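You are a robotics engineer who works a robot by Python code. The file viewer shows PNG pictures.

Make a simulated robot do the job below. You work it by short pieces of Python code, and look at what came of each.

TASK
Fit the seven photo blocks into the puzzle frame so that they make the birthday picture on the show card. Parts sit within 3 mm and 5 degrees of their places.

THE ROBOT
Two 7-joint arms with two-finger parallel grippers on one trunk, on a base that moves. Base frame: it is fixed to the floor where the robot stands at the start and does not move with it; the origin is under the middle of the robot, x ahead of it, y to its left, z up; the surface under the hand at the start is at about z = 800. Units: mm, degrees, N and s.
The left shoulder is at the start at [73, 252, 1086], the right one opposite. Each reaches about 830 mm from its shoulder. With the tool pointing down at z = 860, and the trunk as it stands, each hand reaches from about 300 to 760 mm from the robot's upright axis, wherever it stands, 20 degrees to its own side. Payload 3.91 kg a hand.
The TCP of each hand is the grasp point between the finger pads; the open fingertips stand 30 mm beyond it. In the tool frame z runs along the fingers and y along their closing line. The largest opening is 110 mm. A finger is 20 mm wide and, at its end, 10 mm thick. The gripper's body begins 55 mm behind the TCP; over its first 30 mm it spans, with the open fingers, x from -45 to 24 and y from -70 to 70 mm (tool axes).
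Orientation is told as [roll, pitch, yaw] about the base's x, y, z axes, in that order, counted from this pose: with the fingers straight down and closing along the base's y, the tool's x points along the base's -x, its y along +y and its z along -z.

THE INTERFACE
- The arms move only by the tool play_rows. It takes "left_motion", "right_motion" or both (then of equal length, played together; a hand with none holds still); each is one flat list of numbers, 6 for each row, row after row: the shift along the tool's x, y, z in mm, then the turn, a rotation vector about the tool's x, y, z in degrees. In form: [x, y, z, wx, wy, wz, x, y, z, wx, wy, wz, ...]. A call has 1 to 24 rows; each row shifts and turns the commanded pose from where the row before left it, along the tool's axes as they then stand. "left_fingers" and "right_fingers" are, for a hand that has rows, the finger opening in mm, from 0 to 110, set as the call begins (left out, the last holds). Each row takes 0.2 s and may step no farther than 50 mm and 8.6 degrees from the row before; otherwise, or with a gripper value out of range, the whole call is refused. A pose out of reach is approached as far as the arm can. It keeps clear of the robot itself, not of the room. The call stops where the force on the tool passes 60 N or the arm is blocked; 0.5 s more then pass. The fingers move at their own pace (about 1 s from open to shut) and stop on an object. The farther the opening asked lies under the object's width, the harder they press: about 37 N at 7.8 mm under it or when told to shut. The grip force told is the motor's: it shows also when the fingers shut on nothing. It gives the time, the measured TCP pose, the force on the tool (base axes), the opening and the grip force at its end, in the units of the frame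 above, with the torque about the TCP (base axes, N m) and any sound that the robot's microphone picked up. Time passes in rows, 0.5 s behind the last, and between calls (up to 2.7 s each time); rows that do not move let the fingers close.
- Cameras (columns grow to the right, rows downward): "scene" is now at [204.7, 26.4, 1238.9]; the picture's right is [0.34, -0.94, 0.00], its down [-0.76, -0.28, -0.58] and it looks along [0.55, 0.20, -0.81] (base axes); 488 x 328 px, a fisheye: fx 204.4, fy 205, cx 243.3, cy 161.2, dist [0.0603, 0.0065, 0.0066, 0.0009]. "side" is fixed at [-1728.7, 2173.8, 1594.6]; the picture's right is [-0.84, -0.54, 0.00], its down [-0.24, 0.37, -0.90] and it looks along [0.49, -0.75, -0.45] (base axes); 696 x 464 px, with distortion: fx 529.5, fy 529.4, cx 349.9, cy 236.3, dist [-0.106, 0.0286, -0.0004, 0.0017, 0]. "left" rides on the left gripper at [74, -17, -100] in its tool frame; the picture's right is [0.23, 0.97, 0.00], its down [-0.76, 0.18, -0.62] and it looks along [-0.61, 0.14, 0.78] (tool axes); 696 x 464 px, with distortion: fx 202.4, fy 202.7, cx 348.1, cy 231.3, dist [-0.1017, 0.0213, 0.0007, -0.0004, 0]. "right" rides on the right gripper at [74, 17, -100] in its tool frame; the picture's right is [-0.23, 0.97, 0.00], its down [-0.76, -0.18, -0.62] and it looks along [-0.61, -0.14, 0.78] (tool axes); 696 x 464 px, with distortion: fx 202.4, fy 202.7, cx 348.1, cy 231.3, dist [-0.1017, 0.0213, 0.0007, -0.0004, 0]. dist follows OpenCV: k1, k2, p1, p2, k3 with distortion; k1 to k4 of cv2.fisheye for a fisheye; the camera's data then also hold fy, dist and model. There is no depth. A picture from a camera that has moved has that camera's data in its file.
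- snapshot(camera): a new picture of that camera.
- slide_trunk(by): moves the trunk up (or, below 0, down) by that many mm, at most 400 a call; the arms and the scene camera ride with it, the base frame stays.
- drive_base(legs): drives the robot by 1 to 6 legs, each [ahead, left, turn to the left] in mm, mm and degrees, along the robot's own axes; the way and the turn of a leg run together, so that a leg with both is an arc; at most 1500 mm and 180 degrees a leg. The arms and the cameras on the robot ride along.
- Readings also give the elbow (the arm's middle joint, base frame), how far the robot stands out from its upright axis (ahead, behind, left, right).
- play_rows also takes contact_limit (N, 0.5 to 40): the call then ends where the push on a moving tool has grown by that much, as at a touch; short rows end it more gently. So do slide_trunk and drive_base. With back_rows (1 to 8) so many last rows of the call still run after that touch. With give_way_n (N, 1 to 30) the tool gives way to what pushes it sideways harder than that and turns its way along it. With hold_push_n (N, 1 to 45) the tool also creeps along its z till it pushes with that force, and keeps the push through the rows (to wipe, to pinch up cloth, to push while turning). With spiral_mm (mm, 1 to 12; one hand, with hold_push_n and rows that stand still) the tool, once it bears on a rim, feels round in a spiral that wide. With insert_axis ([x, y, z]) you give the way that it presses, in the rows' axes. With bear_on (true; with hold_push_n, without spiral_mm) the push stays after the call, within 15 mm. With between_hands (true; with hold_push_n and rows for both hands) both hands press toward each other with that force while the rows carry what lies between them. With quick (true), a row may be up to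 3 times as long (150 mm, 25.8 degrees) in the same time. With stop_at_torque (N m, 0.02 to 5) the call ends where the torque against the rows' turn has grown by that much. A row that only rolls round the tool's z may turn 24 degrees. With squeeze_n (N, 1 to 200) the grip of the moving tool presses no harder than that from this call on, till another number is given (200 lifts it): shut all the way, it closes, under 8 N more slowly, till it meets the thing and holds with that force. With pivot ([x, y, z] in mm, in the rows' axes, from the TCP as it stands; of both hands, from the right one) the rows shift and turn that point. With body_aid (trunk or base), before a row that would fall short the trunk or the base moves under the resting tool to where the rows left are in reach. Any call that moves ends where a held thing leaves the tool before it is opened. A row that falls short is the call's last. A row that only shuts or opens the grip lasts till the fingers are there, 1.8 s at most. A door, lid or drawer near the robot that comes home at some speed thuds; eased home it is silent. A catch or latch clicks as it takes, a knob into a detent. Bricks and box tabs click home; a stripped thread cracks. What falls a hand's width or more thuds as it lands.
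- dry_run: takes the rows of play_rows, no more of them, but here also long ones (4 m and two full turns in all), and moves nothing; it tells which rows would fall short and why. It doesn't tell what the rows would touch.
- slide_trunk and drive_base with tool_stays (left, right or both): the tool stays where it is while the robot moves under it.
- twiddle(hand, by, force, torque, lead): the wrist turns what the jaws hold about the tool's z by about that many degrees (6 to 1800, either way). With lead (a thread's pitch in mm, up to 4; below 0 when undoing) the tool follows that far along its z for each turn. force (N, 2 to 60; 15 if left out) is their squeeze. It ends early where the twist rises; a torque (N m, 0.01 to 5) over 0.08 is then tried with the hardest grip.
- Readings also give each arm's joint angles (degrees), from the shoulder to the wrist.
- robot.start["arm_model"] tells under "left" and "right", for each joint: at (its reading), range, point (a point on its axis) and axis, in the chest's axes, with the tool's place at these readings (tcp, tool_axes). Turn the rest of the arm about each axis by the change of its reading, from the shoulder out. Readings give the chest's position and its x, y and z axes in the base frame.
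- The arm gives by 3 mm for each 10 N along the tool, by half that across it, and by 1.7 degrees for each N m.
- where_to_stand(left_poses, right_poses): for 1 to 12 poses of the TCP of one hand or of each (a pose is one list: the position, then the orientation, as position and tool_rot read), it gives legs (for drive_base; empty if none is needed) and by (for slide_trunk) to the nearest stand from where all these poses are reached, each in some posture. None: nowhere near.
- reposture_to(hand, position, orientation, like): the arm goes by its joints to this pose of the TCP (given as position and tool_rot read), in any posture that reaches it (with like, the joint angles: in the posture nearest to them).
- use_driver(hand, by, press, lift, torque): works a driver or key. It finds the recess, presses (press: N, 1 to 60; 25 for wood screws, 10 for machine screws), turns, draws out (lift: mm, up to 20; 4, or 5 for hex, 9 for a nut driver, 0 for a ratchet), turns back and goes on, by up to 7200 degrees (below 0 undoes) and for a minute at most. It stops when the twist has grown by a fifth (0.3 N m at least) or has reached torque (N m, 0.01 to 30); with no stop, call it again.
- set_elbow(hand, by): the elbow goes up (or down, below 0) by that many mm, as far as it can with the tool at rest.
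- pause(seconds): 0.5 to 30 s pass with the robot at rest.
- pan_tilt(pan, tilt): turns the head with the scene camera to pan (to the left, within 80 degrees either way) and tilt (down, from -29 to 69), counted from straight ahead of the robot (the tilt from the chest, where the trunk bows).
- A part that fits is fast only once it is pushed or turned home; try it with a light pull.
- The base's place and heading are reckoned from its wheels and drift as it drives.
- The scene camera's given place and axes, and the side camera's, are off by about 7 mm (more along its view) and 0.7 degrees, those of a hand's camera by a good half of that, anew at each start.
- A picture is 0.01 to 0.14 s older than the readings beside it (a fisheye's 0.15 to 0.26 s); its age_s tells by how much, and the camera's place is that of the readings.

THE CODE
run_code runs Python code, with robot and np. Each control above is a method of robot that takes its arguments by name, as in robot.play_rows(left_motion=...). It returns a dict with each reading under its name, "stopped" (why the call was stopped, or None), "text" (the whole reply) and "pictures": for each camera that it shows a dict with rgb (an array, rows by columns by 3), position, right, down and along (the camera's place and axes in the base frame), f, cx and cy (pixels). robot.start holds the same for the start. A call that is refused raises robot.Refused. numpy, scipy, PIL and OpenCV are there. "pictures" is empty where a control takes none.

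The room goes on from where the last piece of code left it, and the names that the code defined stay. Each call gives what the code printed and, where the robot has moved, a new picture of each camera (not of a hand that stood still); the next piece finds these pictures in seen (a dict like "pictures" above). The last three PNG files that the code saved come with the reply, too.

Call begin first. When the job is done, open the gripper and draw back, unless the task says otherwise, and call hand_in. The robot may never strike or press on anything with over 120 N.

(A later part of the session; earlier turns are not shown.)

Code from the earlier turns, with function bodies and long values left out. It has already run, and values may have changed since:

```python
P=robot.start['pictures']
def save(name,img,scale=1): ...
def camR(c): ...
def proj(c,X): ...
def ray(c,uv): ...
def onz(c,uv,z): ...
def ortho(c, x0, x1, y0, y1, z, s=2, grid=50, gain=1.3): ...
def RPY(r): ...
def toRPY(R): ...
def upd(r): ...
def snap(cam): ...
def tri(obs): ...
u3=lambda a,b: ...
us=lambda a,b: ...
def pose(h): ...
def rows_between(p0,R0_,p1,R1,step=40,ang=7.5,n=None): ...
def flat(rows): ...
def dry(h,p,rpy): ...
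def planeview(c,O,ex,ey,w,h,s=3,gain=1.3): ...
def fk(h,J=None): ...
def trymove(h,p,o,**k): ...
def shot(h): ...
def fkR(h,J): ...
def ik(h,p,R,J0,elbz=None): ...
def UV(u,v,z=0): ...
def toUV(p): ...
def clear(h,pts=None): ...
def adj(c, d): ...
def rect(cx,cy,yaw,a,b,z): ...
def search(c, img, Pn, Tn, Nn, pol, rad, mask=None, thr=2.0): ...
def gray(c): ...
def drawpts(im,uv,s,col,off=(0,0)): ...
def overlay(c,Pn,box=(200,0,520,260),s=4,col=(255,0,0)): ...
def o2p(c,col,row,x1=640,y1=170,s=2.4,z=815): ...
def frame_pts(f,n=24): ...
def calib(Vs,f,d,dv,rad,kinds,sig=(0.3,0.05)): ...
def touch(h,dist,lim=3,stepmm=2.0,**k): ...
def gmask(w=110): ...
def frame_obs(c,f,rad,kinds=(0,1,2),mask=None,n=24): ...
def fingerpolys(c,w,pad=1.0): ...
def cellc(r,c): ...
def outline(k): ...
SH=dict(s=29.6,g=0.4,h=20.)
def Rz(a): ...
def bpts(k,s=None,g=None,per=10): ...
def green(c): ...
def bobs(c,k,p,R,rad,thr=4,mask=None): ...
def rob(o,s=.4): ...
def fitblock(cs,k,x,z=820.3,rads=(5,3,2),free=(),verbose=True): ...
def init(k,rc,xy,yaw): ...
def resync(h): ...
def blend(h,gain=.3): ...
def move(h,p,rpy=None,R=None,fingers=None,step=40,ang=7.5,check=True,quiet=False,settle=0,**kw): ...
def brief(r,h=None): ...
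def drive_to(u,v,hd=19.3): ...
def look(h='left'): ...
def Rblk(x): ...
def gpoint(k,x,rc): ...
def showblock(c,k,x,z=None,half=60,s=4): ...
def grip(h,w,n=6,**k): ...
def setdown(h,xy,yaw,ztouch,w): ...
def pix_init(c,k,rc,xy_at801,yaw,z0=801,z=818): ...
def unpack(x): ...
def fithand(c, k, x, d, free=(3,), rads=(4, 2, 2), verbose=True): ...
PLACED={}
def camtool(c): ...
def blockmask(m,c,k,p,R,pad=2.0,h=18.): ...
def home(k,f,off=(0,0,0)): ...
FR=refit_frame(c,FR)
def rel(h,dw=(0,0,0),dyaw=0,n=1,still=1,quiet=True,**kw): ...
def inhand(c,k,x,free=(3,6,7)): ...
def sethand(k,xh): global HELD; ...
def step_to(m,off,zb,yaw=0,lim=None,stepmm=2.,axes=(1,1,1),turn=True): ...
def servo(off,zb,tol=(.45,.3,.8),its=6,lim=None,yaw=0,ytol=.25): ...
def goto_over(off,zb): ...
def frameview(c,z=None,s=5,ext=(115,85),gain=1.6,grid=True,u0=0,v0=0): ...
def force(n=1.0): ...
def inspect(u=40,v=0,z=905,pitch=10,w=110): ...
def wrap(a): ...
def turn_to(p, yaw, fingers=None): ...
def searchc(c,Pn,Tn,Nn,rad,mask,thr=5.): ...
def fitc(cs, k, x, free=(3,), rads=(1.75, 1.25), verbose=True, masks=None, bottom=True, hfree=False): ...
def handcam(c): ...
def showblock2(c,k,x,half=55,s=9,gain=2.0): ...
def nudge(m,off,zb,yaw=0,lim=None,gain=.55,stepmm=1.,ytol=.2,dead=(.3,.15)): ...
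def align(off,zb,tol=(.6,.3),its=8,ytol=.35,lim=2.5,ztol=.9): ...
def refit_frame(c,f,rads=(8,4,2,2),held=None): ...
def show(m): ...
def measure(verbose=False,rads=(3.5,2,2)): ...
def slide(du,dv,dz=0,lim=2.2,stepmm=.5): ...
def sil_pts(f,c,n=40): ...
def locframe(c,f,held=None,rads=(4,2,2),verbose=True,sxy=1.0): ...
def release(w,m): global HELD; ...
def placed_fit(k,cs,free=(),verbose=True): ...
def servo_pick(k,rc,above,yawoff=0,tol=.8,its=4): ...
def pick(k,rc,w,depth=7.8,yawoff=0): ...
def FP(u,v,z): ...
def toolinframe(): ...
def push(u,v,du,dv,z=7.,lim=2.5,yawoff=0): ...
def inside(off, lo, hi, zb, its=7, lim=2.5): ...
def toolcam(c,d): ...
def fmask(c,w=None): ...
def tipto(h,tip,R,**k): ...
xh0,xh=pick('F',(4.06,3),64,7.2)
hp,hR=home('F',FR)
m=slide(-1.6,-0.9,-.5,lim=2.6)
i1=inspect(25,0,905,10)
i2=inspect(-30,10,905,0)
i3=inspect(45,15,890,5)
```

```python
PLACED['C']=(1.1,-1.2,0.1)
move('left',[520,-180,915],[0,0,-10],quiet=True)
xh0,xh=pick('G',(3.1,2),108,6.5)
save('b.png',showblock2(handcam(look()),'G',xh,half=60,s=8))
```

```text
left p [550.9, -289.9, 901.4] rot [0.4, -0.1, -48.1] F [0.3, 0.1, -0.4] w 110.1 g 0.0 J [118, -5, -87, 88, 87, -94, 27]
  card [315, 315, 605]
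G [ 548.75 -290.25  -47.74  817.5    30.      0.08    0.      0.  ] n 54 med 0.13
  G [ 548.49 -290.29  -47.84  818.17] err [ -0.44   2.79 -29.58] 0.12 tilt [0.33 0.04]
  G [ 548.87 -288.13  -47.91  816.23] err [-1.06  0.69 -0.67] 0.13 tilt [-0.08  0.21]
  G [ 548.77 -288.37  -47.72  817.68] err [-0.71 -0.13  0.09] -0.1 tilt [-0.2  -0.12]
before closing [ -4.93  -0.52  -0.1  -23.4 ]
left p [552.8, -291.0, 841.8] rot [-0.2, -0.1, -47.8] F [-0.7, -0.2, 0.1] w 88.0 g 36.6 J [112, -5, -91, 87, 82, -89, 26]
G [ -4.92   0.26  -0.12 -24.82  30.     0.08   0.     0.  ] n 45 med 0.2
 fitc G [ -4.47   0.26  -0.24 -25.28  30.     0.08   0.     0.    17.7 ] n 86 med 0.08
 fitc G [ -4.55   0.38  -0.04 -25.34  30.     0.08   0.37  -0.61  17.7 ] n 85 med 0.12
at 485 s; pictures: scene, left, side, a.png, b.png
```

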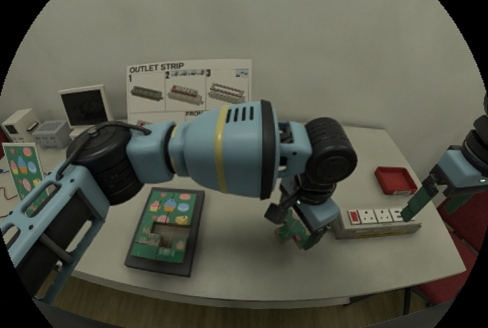

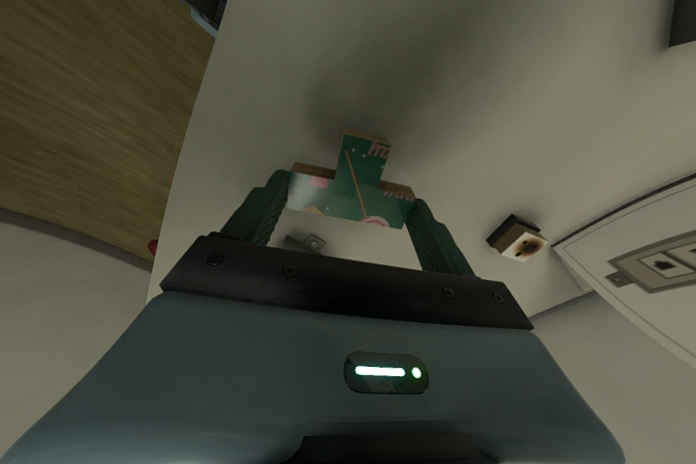

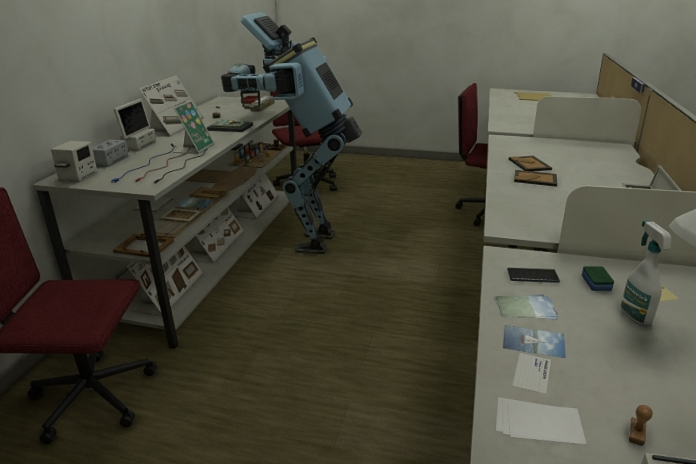

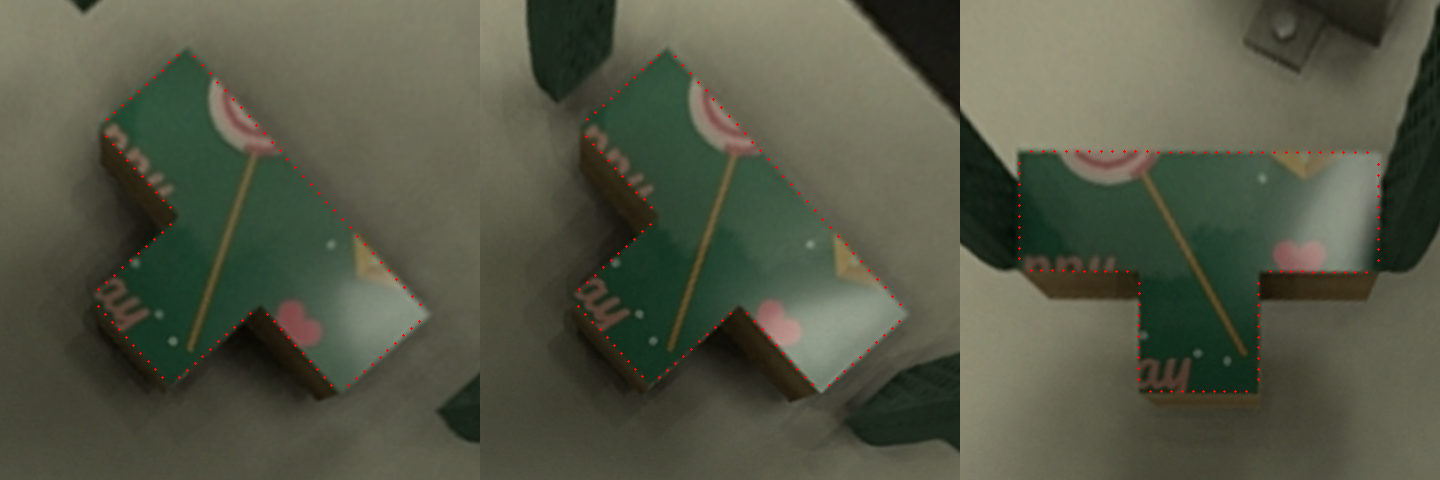

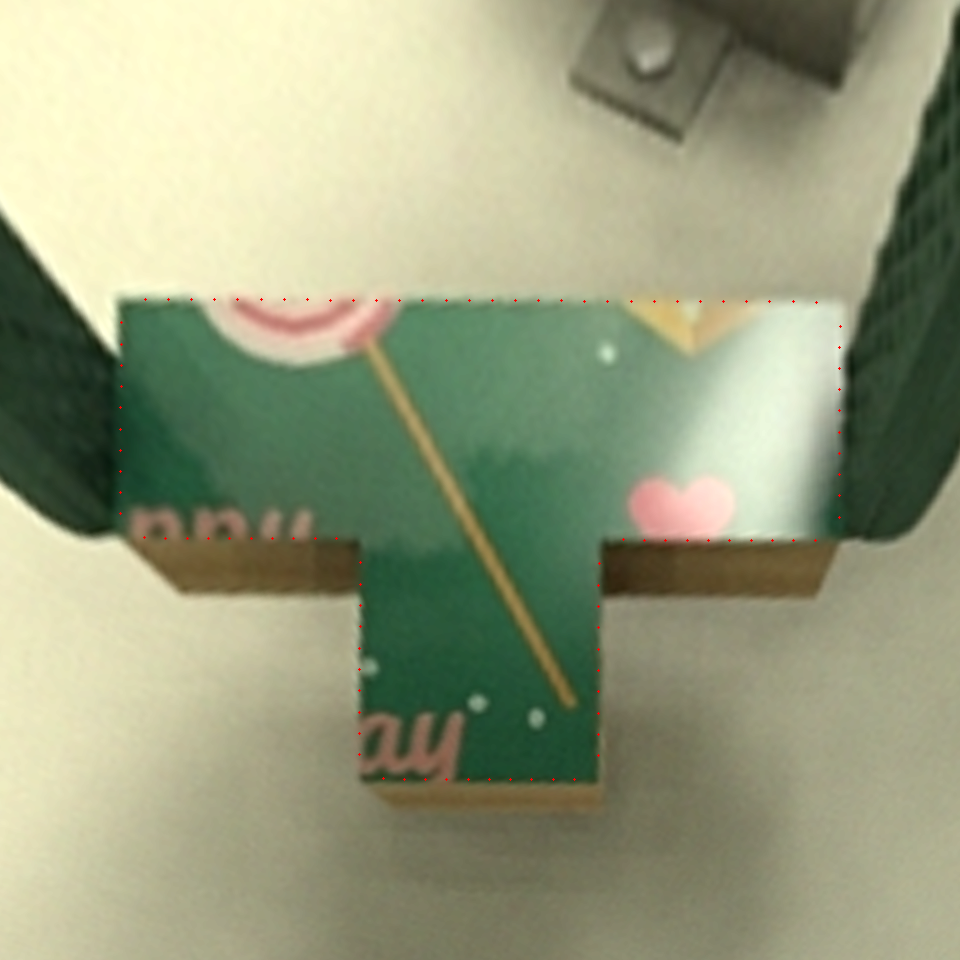

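```python
move('left',[520,-200,900],[0,0,-10],quiet=True)
tc=handcam(look())
x0=np.r_[-5.0,0.0,-.2,-24.1]
for xs in(x0,xh): xg=fitc([tc],'G',xs,(3,),masks=[gmask()],rads=(1.5,1.25,1.0))
xg2=fitc([tc],'G',x0,(3,),masks=[gmask()],rads=(1.5,1.25,1.0),bottom=False)
xg3=fitc([tc],'G',x0,(),masks=[gmask()],rads=(1.5,1.25,1.0))
save('a.png',showblock2(tc,'G',xg2,half=60,s=10))
```

```text
fitc G [ -4.9    0.04  -0.25 -24.54  30.     0.08   0.     0.    17.7 ] n 100 med 0.19
 fitc G [ -4.9    0.04  -0.25 -24.54  30.     0.08   0.     0.    17.7 ] n 100 med 0.19
 fitc G [ -5.01   0.02  -0.26 -24.46  30.     0.08   0.     0.    17.7 ] n 71 med 0.13
 fitc G [ -5.08  -0.03  -0.22 -24.1   30.     0.08   0.     0.    17.7 ] n 100 med 0.2
at 486 s; pictures: scene, left, side, a.png
```

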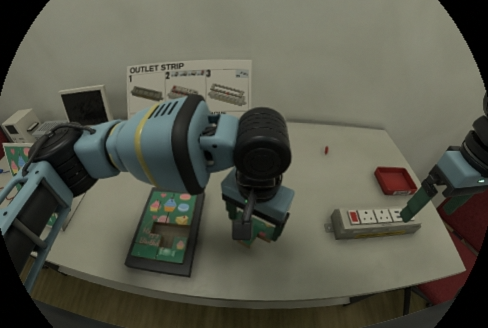

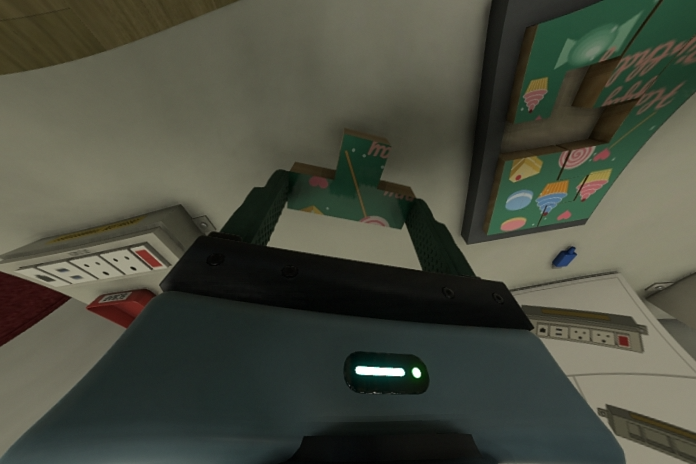

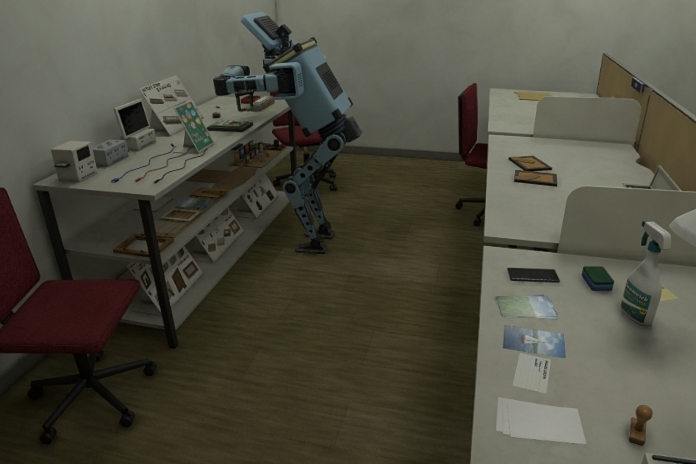

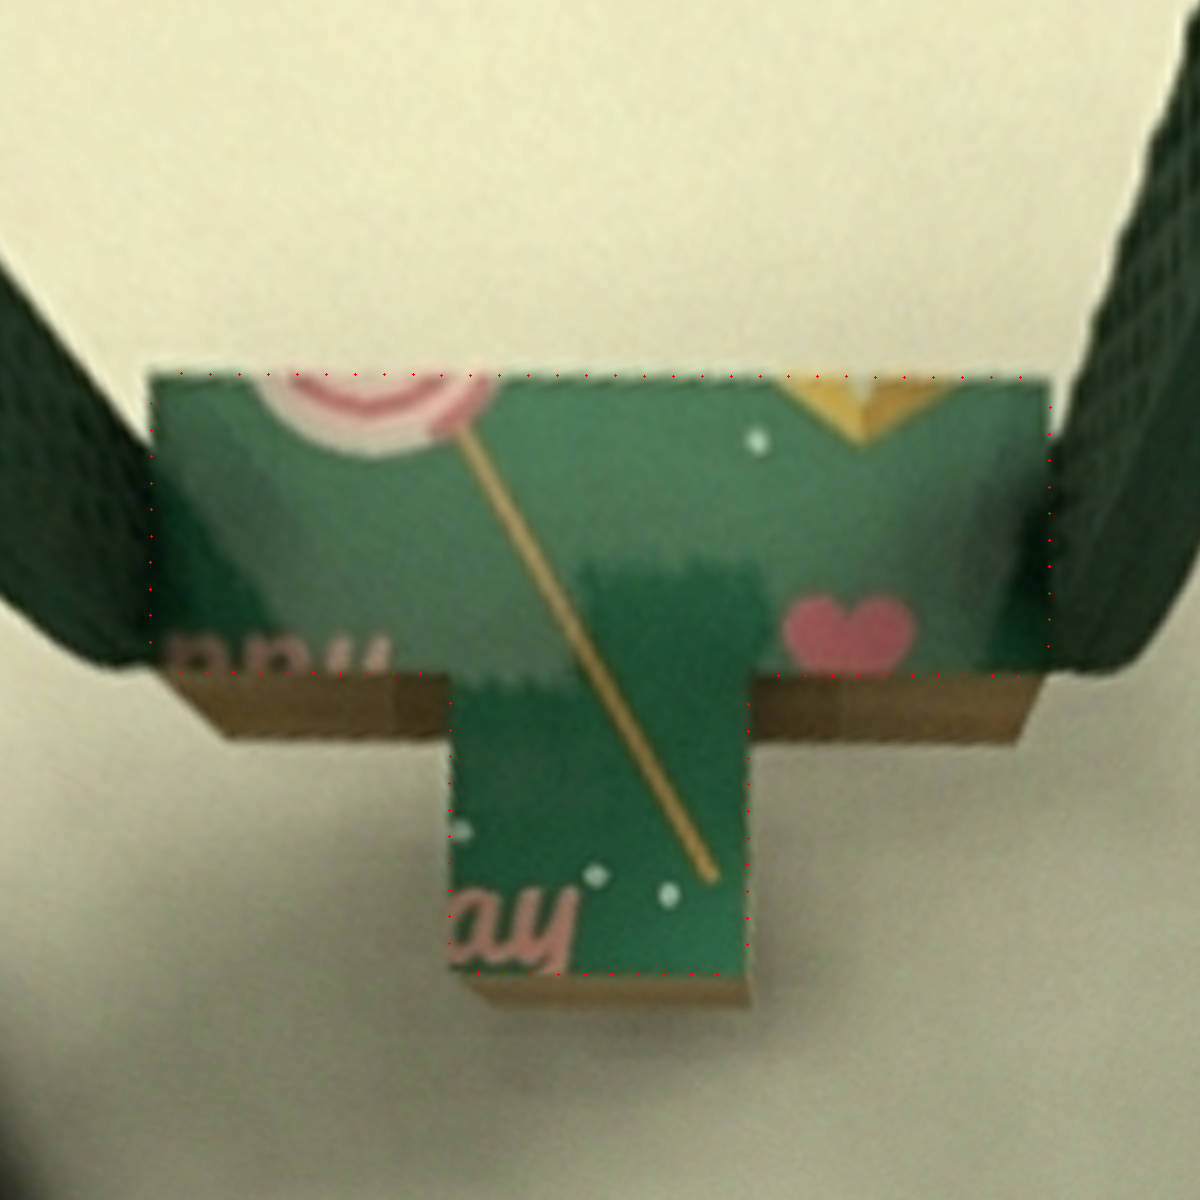

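```python
xh=np.r_[-5.05,0,-.24,-24.3,30,SH['g'],0,0]; sethand('G',xh)
hp,hR=home('G',FR); move('left',[hp[0],hp[1],895],[0,0,FR[2]],quiet=True)
goto_over((0,0),31)
m=measure(True); show(m)
m=nudge(m,(0,0),21.5)
def inside2(off,tol,zlo,zhi,its=12,ytol=.25):
    m=measure(); show(m)
    for i in range(its):
        if (np.abs(m['uv']-off)<=tol).all() and abs(m['yaw'])<ytol and zlo<m['zb']<zhi: break
        m=nudge(m,off,None if zlo<m['zb']<zhi else (zlo+zhi)/2,lim=2.2,gain=.7,ytol=.18)
        if m['stopped']: break
    return m
m=inside2(np.array([0.15,0.05]),np.array([.45,.45]),18.4,20.4)
save('a.png',frameview(m['c'],s=8,ext=(60,75),u0=-35))
```

```text
left p [470.3, -22.5, 885.3] rot [-0.1, 0.1, 15.4] F [0.3, 0.3, -0.3] w 88.0 g 36.8 J [114, 44, -84, 123, 86, -93, 76]
frame fix [-0.47  0.09 -0.47 -0.02  0.   -0.12] n 79 sides [21, 40, 18, 0, 0, 0, 0, 0] med 0.06 [-0.0, -0.01, 0.0, None, None, None, None, None]
  uv [1.4  1.61] zb 31.04 yaw -0.21 tilt [-0.    0.07] fix [-0.47  0.09 -0.47 -0.02  0.   -0.12] [21, 40, 18, 0, 0, 0, 0, 0] 0.06
  uv [-0.91 -1.07] zb 20.34 yaw -0.2 tilt [-0.03  0.11] fix [-0.39  0.87  0.28  0.03 -0.   -0.12] [19, 40, 16, 0, 0, 0, 0, 0] 0.05
  uv [-0.91 -1.07] zb 20.33 yaw -0.2 tilt [-0.03  0.11] fix [-0.4   0.87  0.28  0.03 -0.   -0.12] [19, 40, 16, 0, 0, 0, 0, 0] 0.05
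  uv [ 0.22 -1.06] zb 21.28 yaw 0.31 tilt [0.   0.11] fix [-0.57  0.85 -0.78  0.01  0.   -0.12] [19, 40, 17, 0, 0, 0, 0, 0] 0.05
  uv [0.18 1.  ] zb 18.75 yaw -0.19 tilt [-0.11  0.03] fix [-0.31  0.61 -0.96  0.01  0.   -0.01] [19, 40, 17, 0, 0, 0, 0, 0] 0.04
  uv [ 0.28 -0.06] zb 18.67 yaw -0.19 tilt [-0.02  0.1 ] fix [-0.51  0.33  0.02  0.02  0.01 -0.04] [19, 40, 17, 0, 0, 0, 0, 0] 0.04
at 493 s; pictures: scene, left, side, a.png
```

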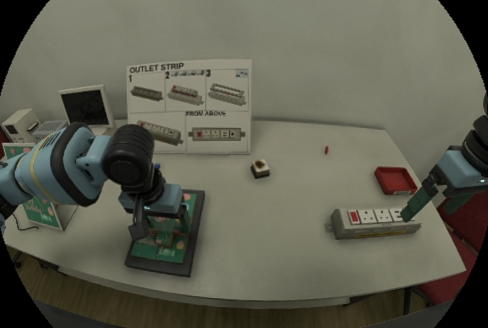

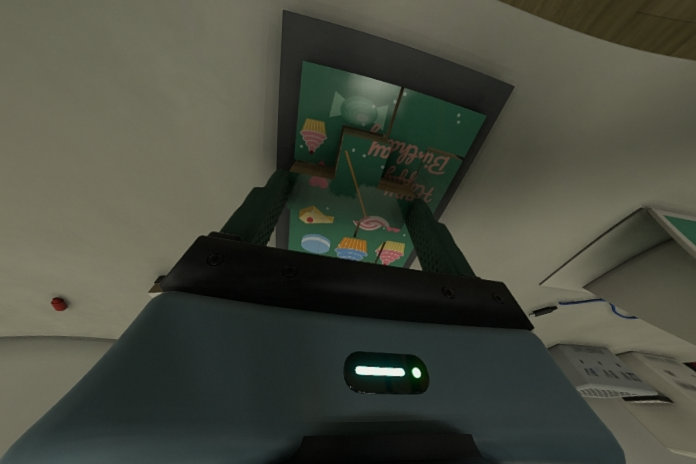

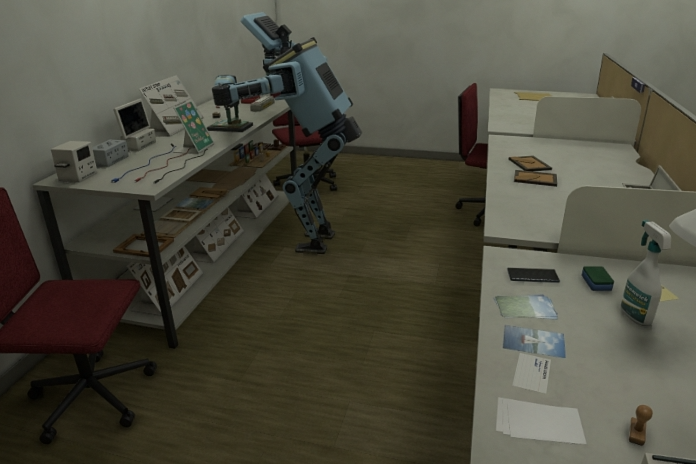

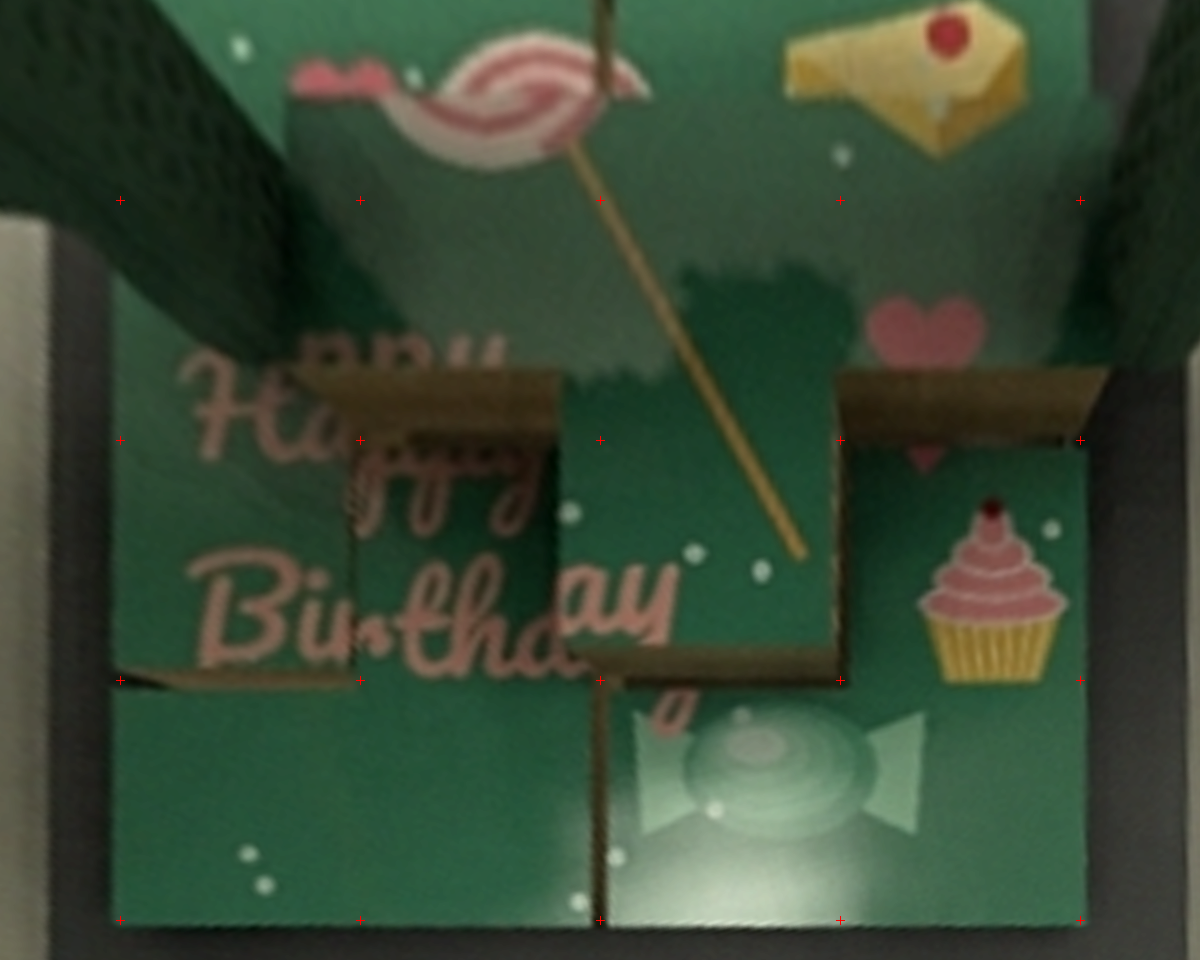

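```python
m=slide(0,0,-4.5,lim=2.5,stepmm=.7); print(force())
if not m['stopped']:
    m=nudge(m,(0.1,0.2),7.5,lim=3); print(force())
save('a.png',frameview(m['c'],s=8,ext=(60,75),u0=-35))
```

```text
uv [ 0.38 -0.71] zb 14.04 yaw -0.17 tilt [-0.05  0.08] fix [ 0.7   0.06  0.17 -0.   -0.01 -0.07] [19, 40, 16, 0, 0, 0, 0, 0] 0.03
(array([-0.6,  1.5,  0.2]), array([0.  , 0.  , 0.01]))
  uv [0.48 0.32] zb 7.96 yaw -0.2 tilt [-0.01  0.07] fix [ 1.51 -0.19 -1.33 -0.03 -0.04 -0.07] [19, 40, 16, 0, 0, 0, 0, 0] 0.05
(array([ 1. ,  0.1, -0.3]), array([ 0.004, -0.022,  0.01 ]))
at 499 s; pictures: scene, left, side, a.png
```

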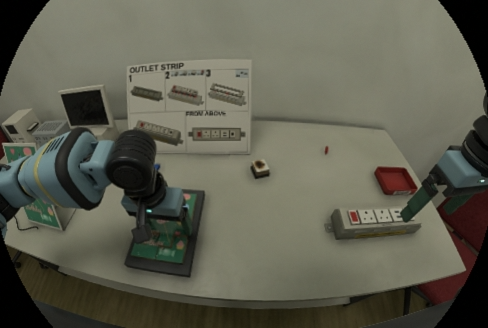

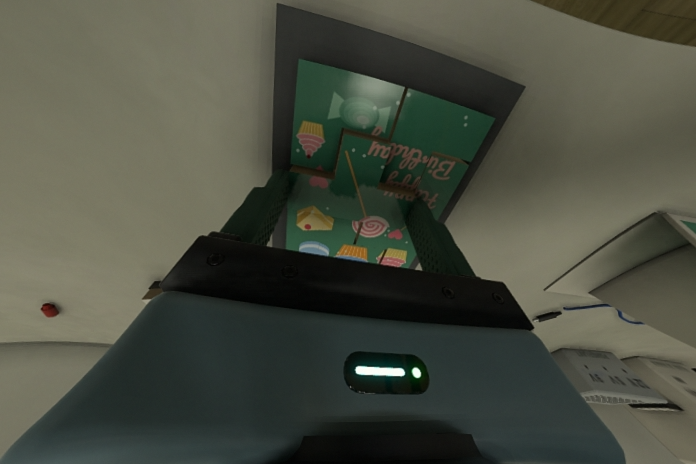

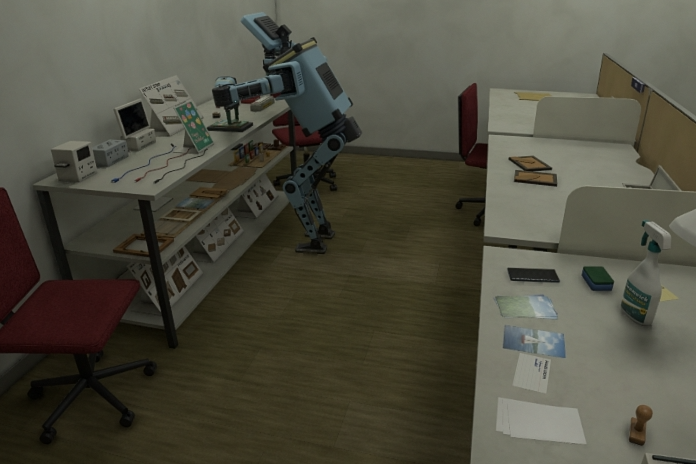

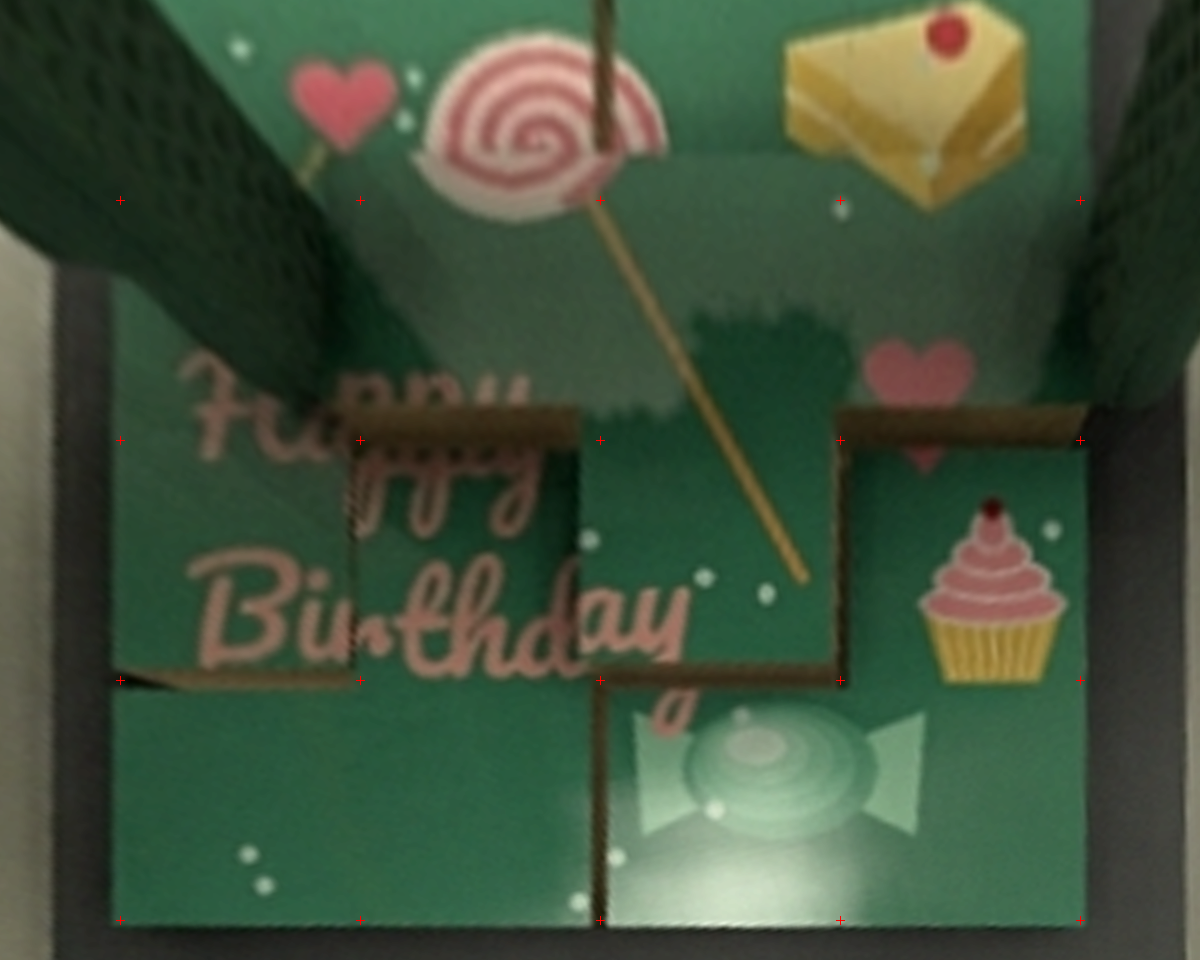

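```python
m=slide(0,0,-1.5,lim=2.2)
release(98,m)
i1=inspect(30,0,905,10); i2=inspect(-25,10,905,0); i3=inspect(60,-50,900,10)
for k in 'ABCDEFG': placed_fit(k,[i1,i2,i3],(3,))
save('a.png',np.hstack([frameview(i1,s=4.2),frameview(i3,s=4.2)]))
```

```text
uv [0.11 0.3 ] zb 6.45 yaw -0.19 tilt [-0.07  0.13] fix [-0.95 -0.13  0.03  0.    0.01  0.  ] [18, 40, 16, 0, 0, 0, 0, 0] 0.05
left p [469.3, -24.6, 860.5] rot [-0.1, 0.1, 15.7] F [0.2, -0.2, -0.3] w 98.1 g 0.0 J [111, 44, -86, 123, 83, -92, 76]
frame fix [-0.5   0.04 -0.37 -0.01  0.03  0.02] n 86 sides [40, 19, 27, 0, 0, 0, 0, 0] med 0.06 [0.0, -0.01, -0.0, None, None, None, None, None]
frame fix [-0.87 -0.07 -0.82 -0.01 -0.02 -0.08] n 97 sides [36, 40, 21, 0, 0, 0, 0, 0] med 0.07 [0.0, -0.0, -0.03, None, None, None, None, None]
frame fix [-0.31  0.69 -0.98  0.    0.01 -0.04] n 104 sides [34, 0, 35, 35, 0, 0, 0, 0] med 0.04 [-0.0, None, -0.01, 0.02, None, None, None, None]
  placed A uv [0.97 0.76] top-floor 17.86 yaw -0.21
  placed B uv [ 1.2  -0.98] top-floor 17.45 yaw 0.31
  placed C uv [ 0.13 -1.47] top-floor 18.23 yaw 0.2
  placed D uv [1.25 1.09] top-floor 17.44 yaw -0.11
  placed E uv [-1.12  1.4 ] top-floor 16.75 yaw -0.02
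  placed F uv [-0.86 -0.82] top-floor 17.7 yaw 0.02
  placed G uv [0.01 0.35] top-floor 17.36 yaw 0.29
at 505 s; pictures: scene, left, side, a.png
```

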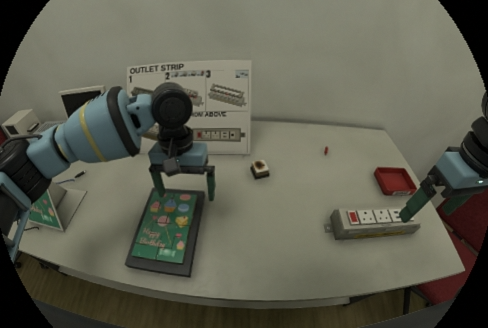

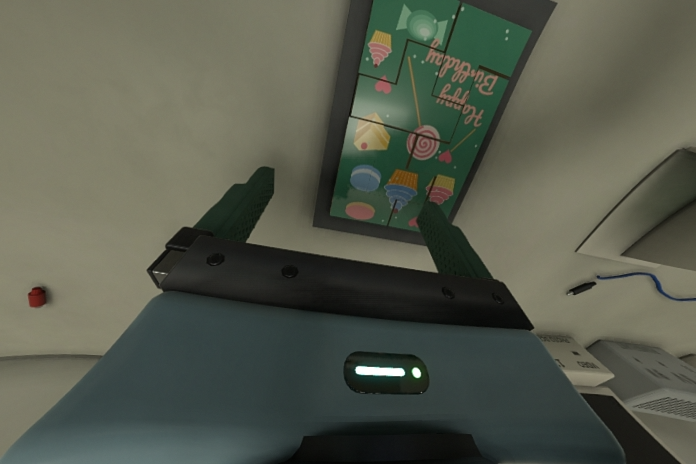

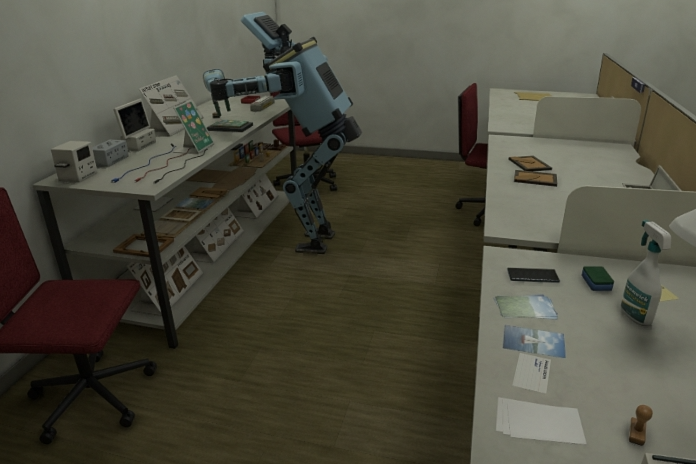

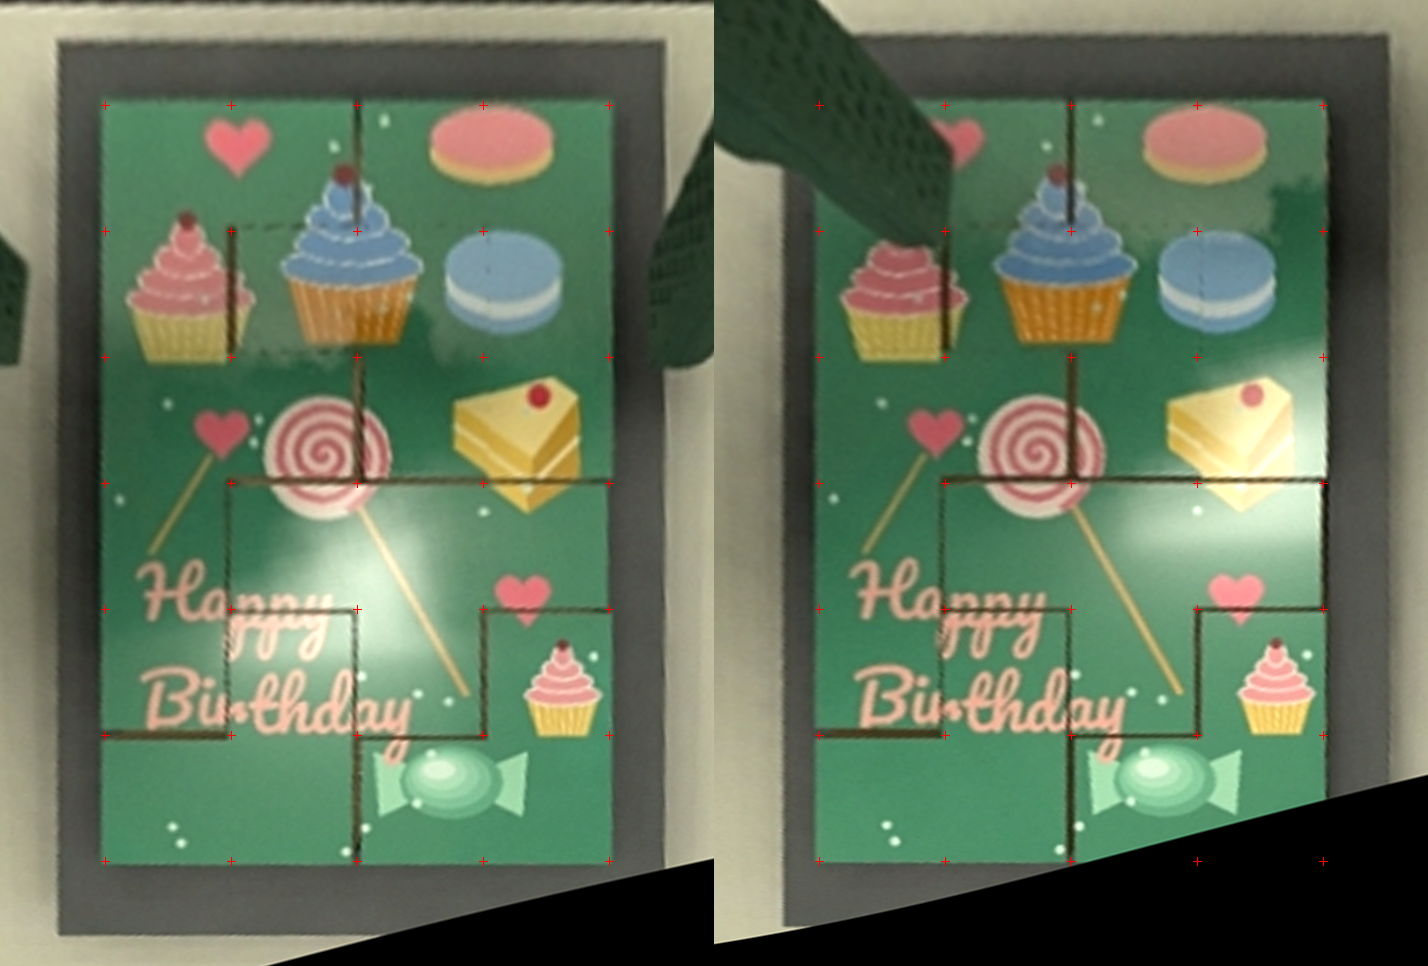

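```python
move('left',[440,40,1040],[0,0,19],fingers=110)
drive_to(-150,-335)
r=upd(robot.pause(seconds=2)); brief(r)
r=upd(robot.pan_tilt(pan=15,tilt=40))
sd=snap('side'); sc=snap('scene'); cl=look()
a=P['side']['rgb'][80:200,40:300]; b=sd['rgb'][80:200,40:300]
save('a.png',np.vstack([a,b]),5)
save('b.png',sc['rgb'],3)
save('c.png',np.clip(cl['rgb'][60:300,120:560]*1.4,0,255),3)
```

```text
left p [442.5, 41.7, 1036.3] rot [-0.3, 0.1, 18.9] F [-0.1, -0.8, -0.1] w 109.9 g 0.1 J [131, 54, -77, 121, 107, -105, 71]
base [-30.4, -360.1, 17.5] [-147.7 -329.8] None
left p [294.7, -10.1, 1036.4] rot [-0.2, 0.0, 18.6] F [0.4, 0.1, -0.3] w 109.9 g 0.0 J [131, 54, -77, 121, 107, -105, 71]
right p [406.8, -571.2, 1022.5] rot [-0.1, 0.0, 18.5] F [-0.1, -0.3, 0.9] w 110.2 g 0.0 J [139, 77, -85, 132, -71, 104, -123]
at 512 s; pictures: scene, right, left, side, a.png, b.png, c.png
```

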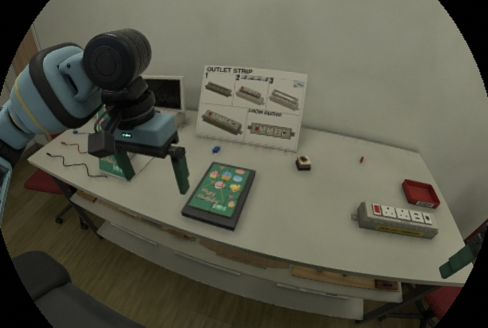

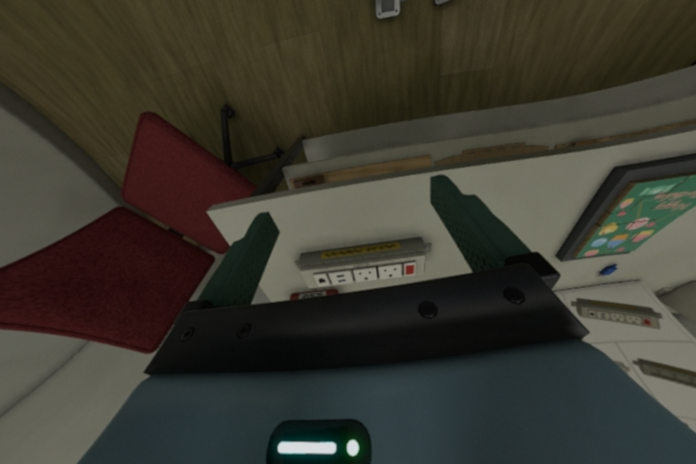

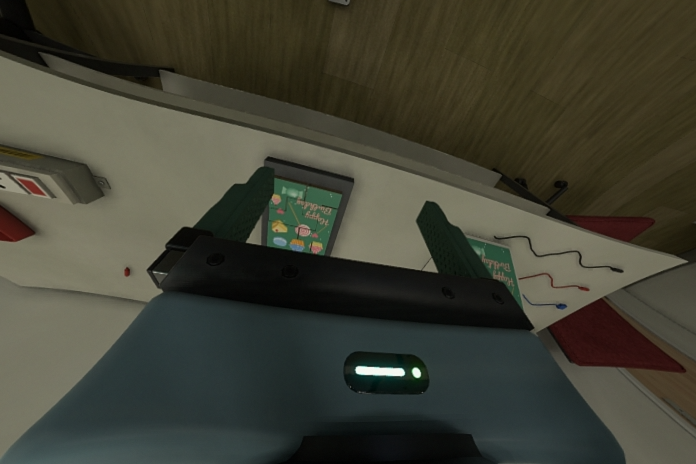

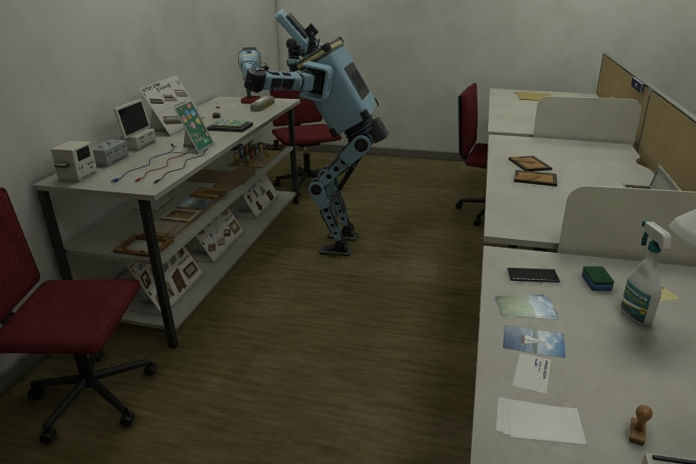

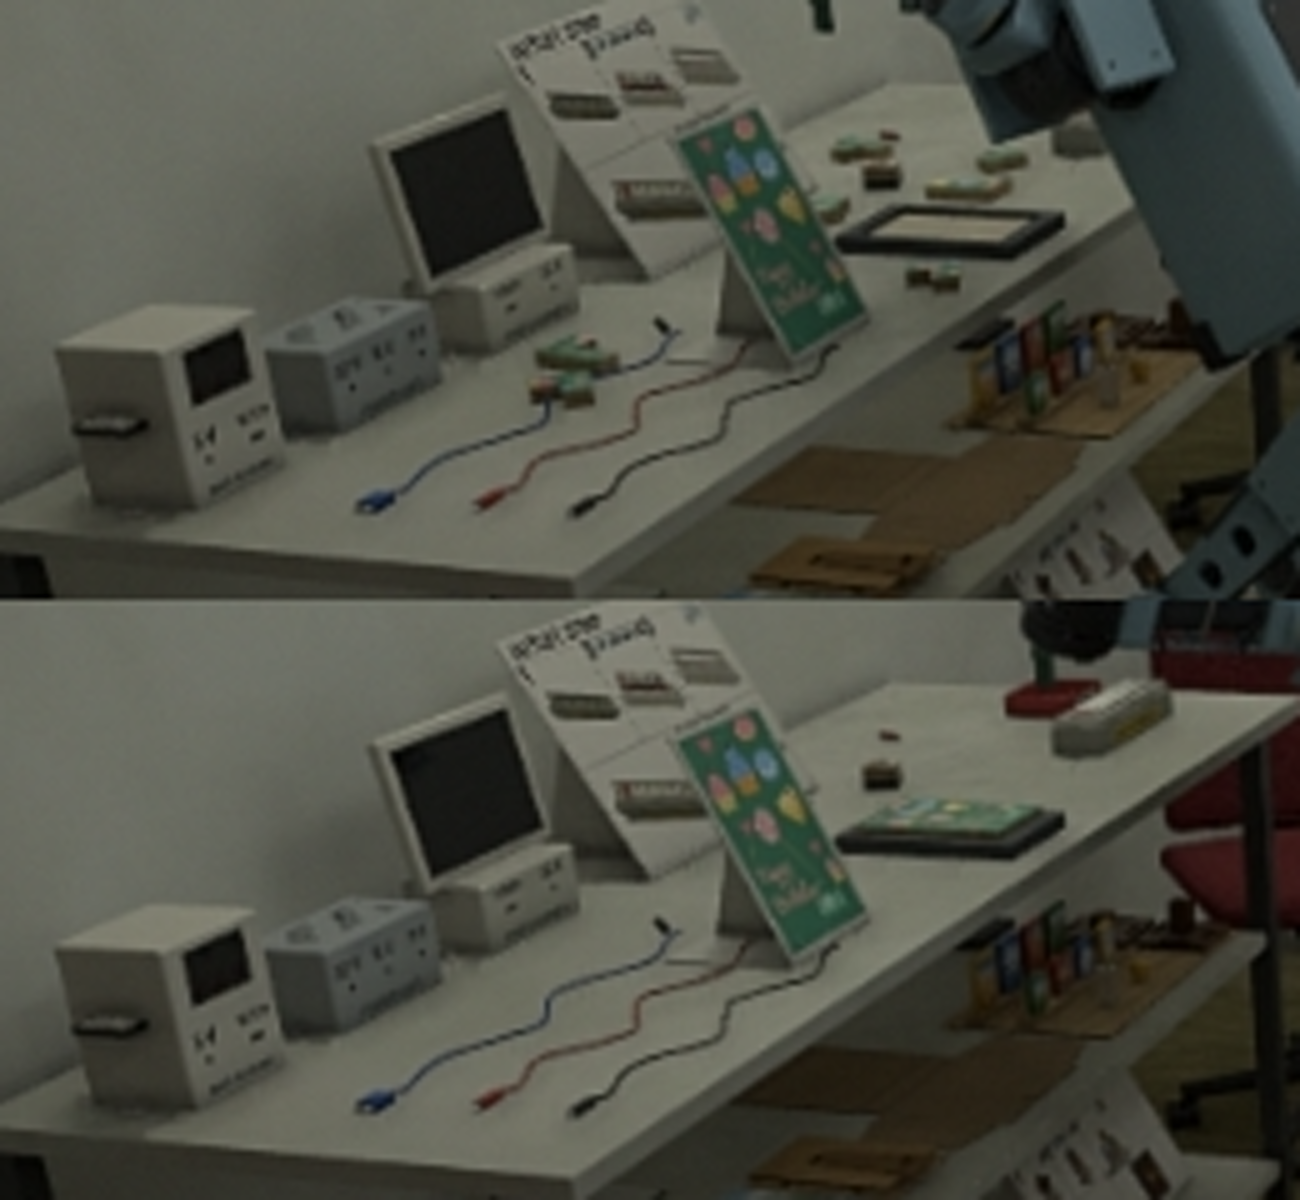

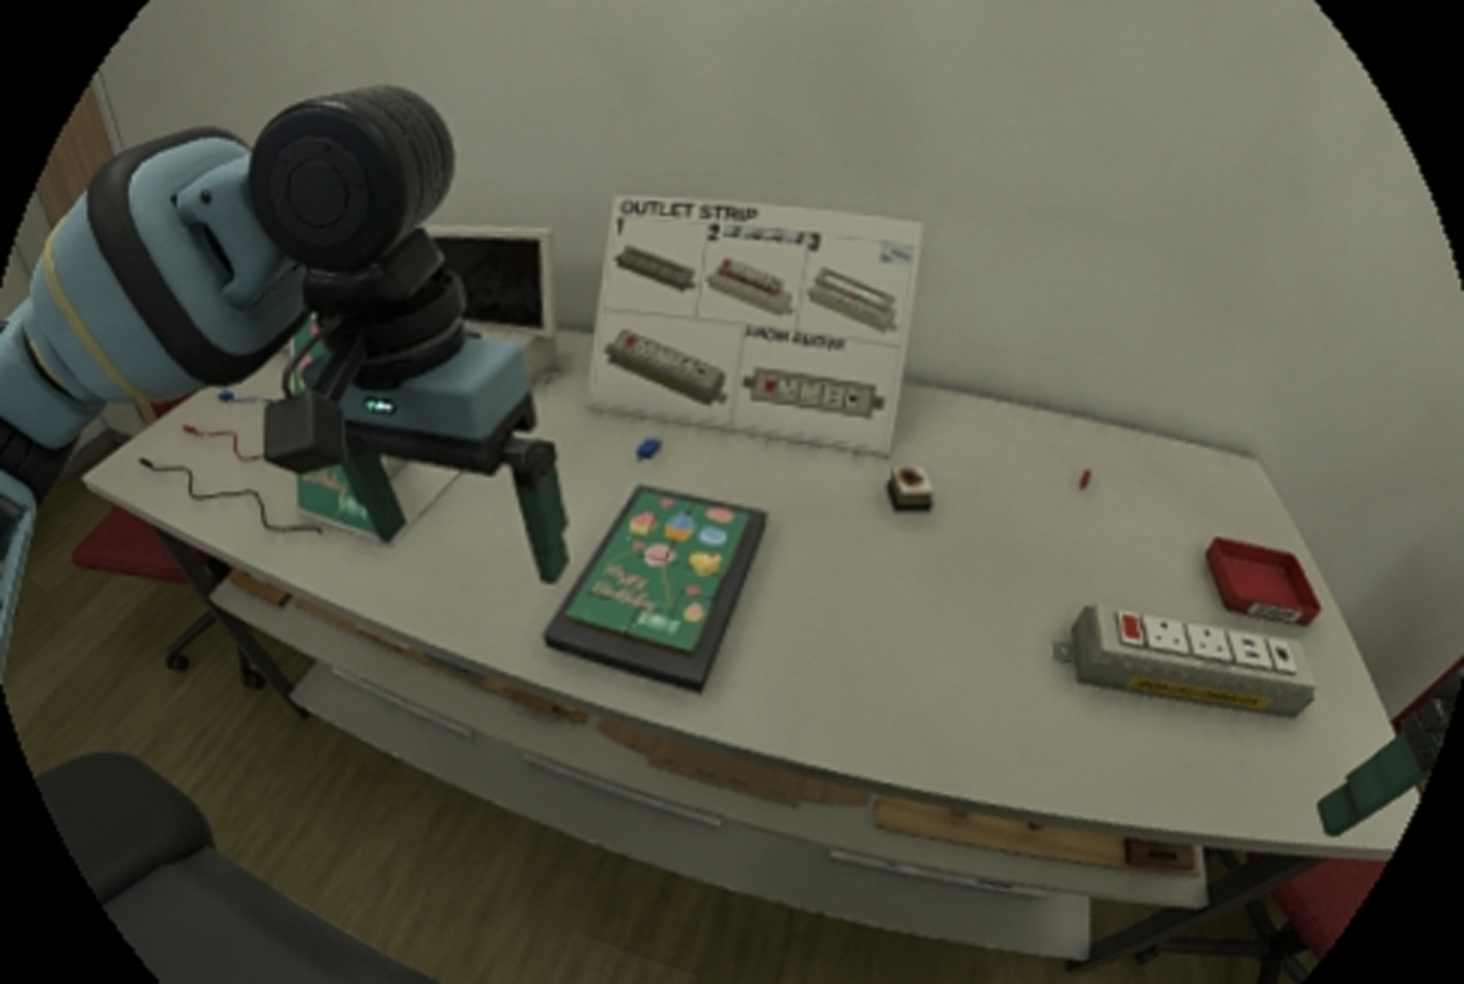

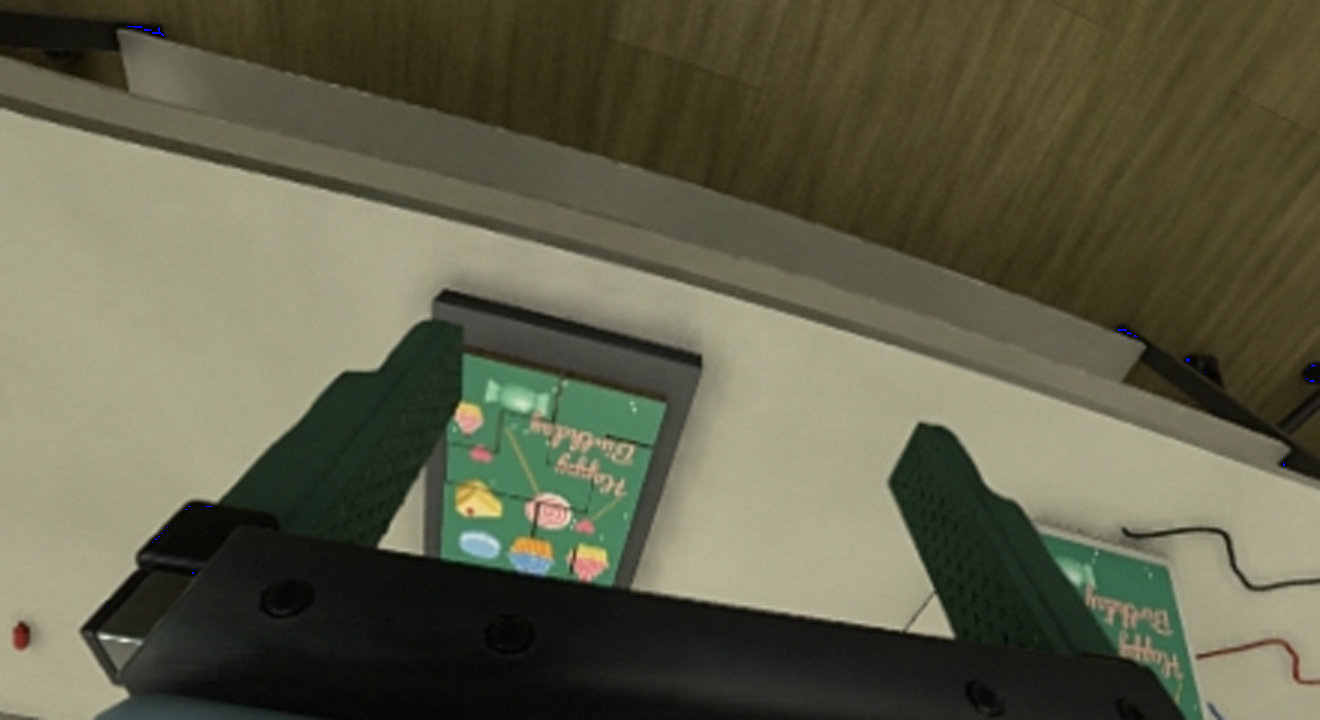

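Request:
hand_in()

```text
Handed in.
```

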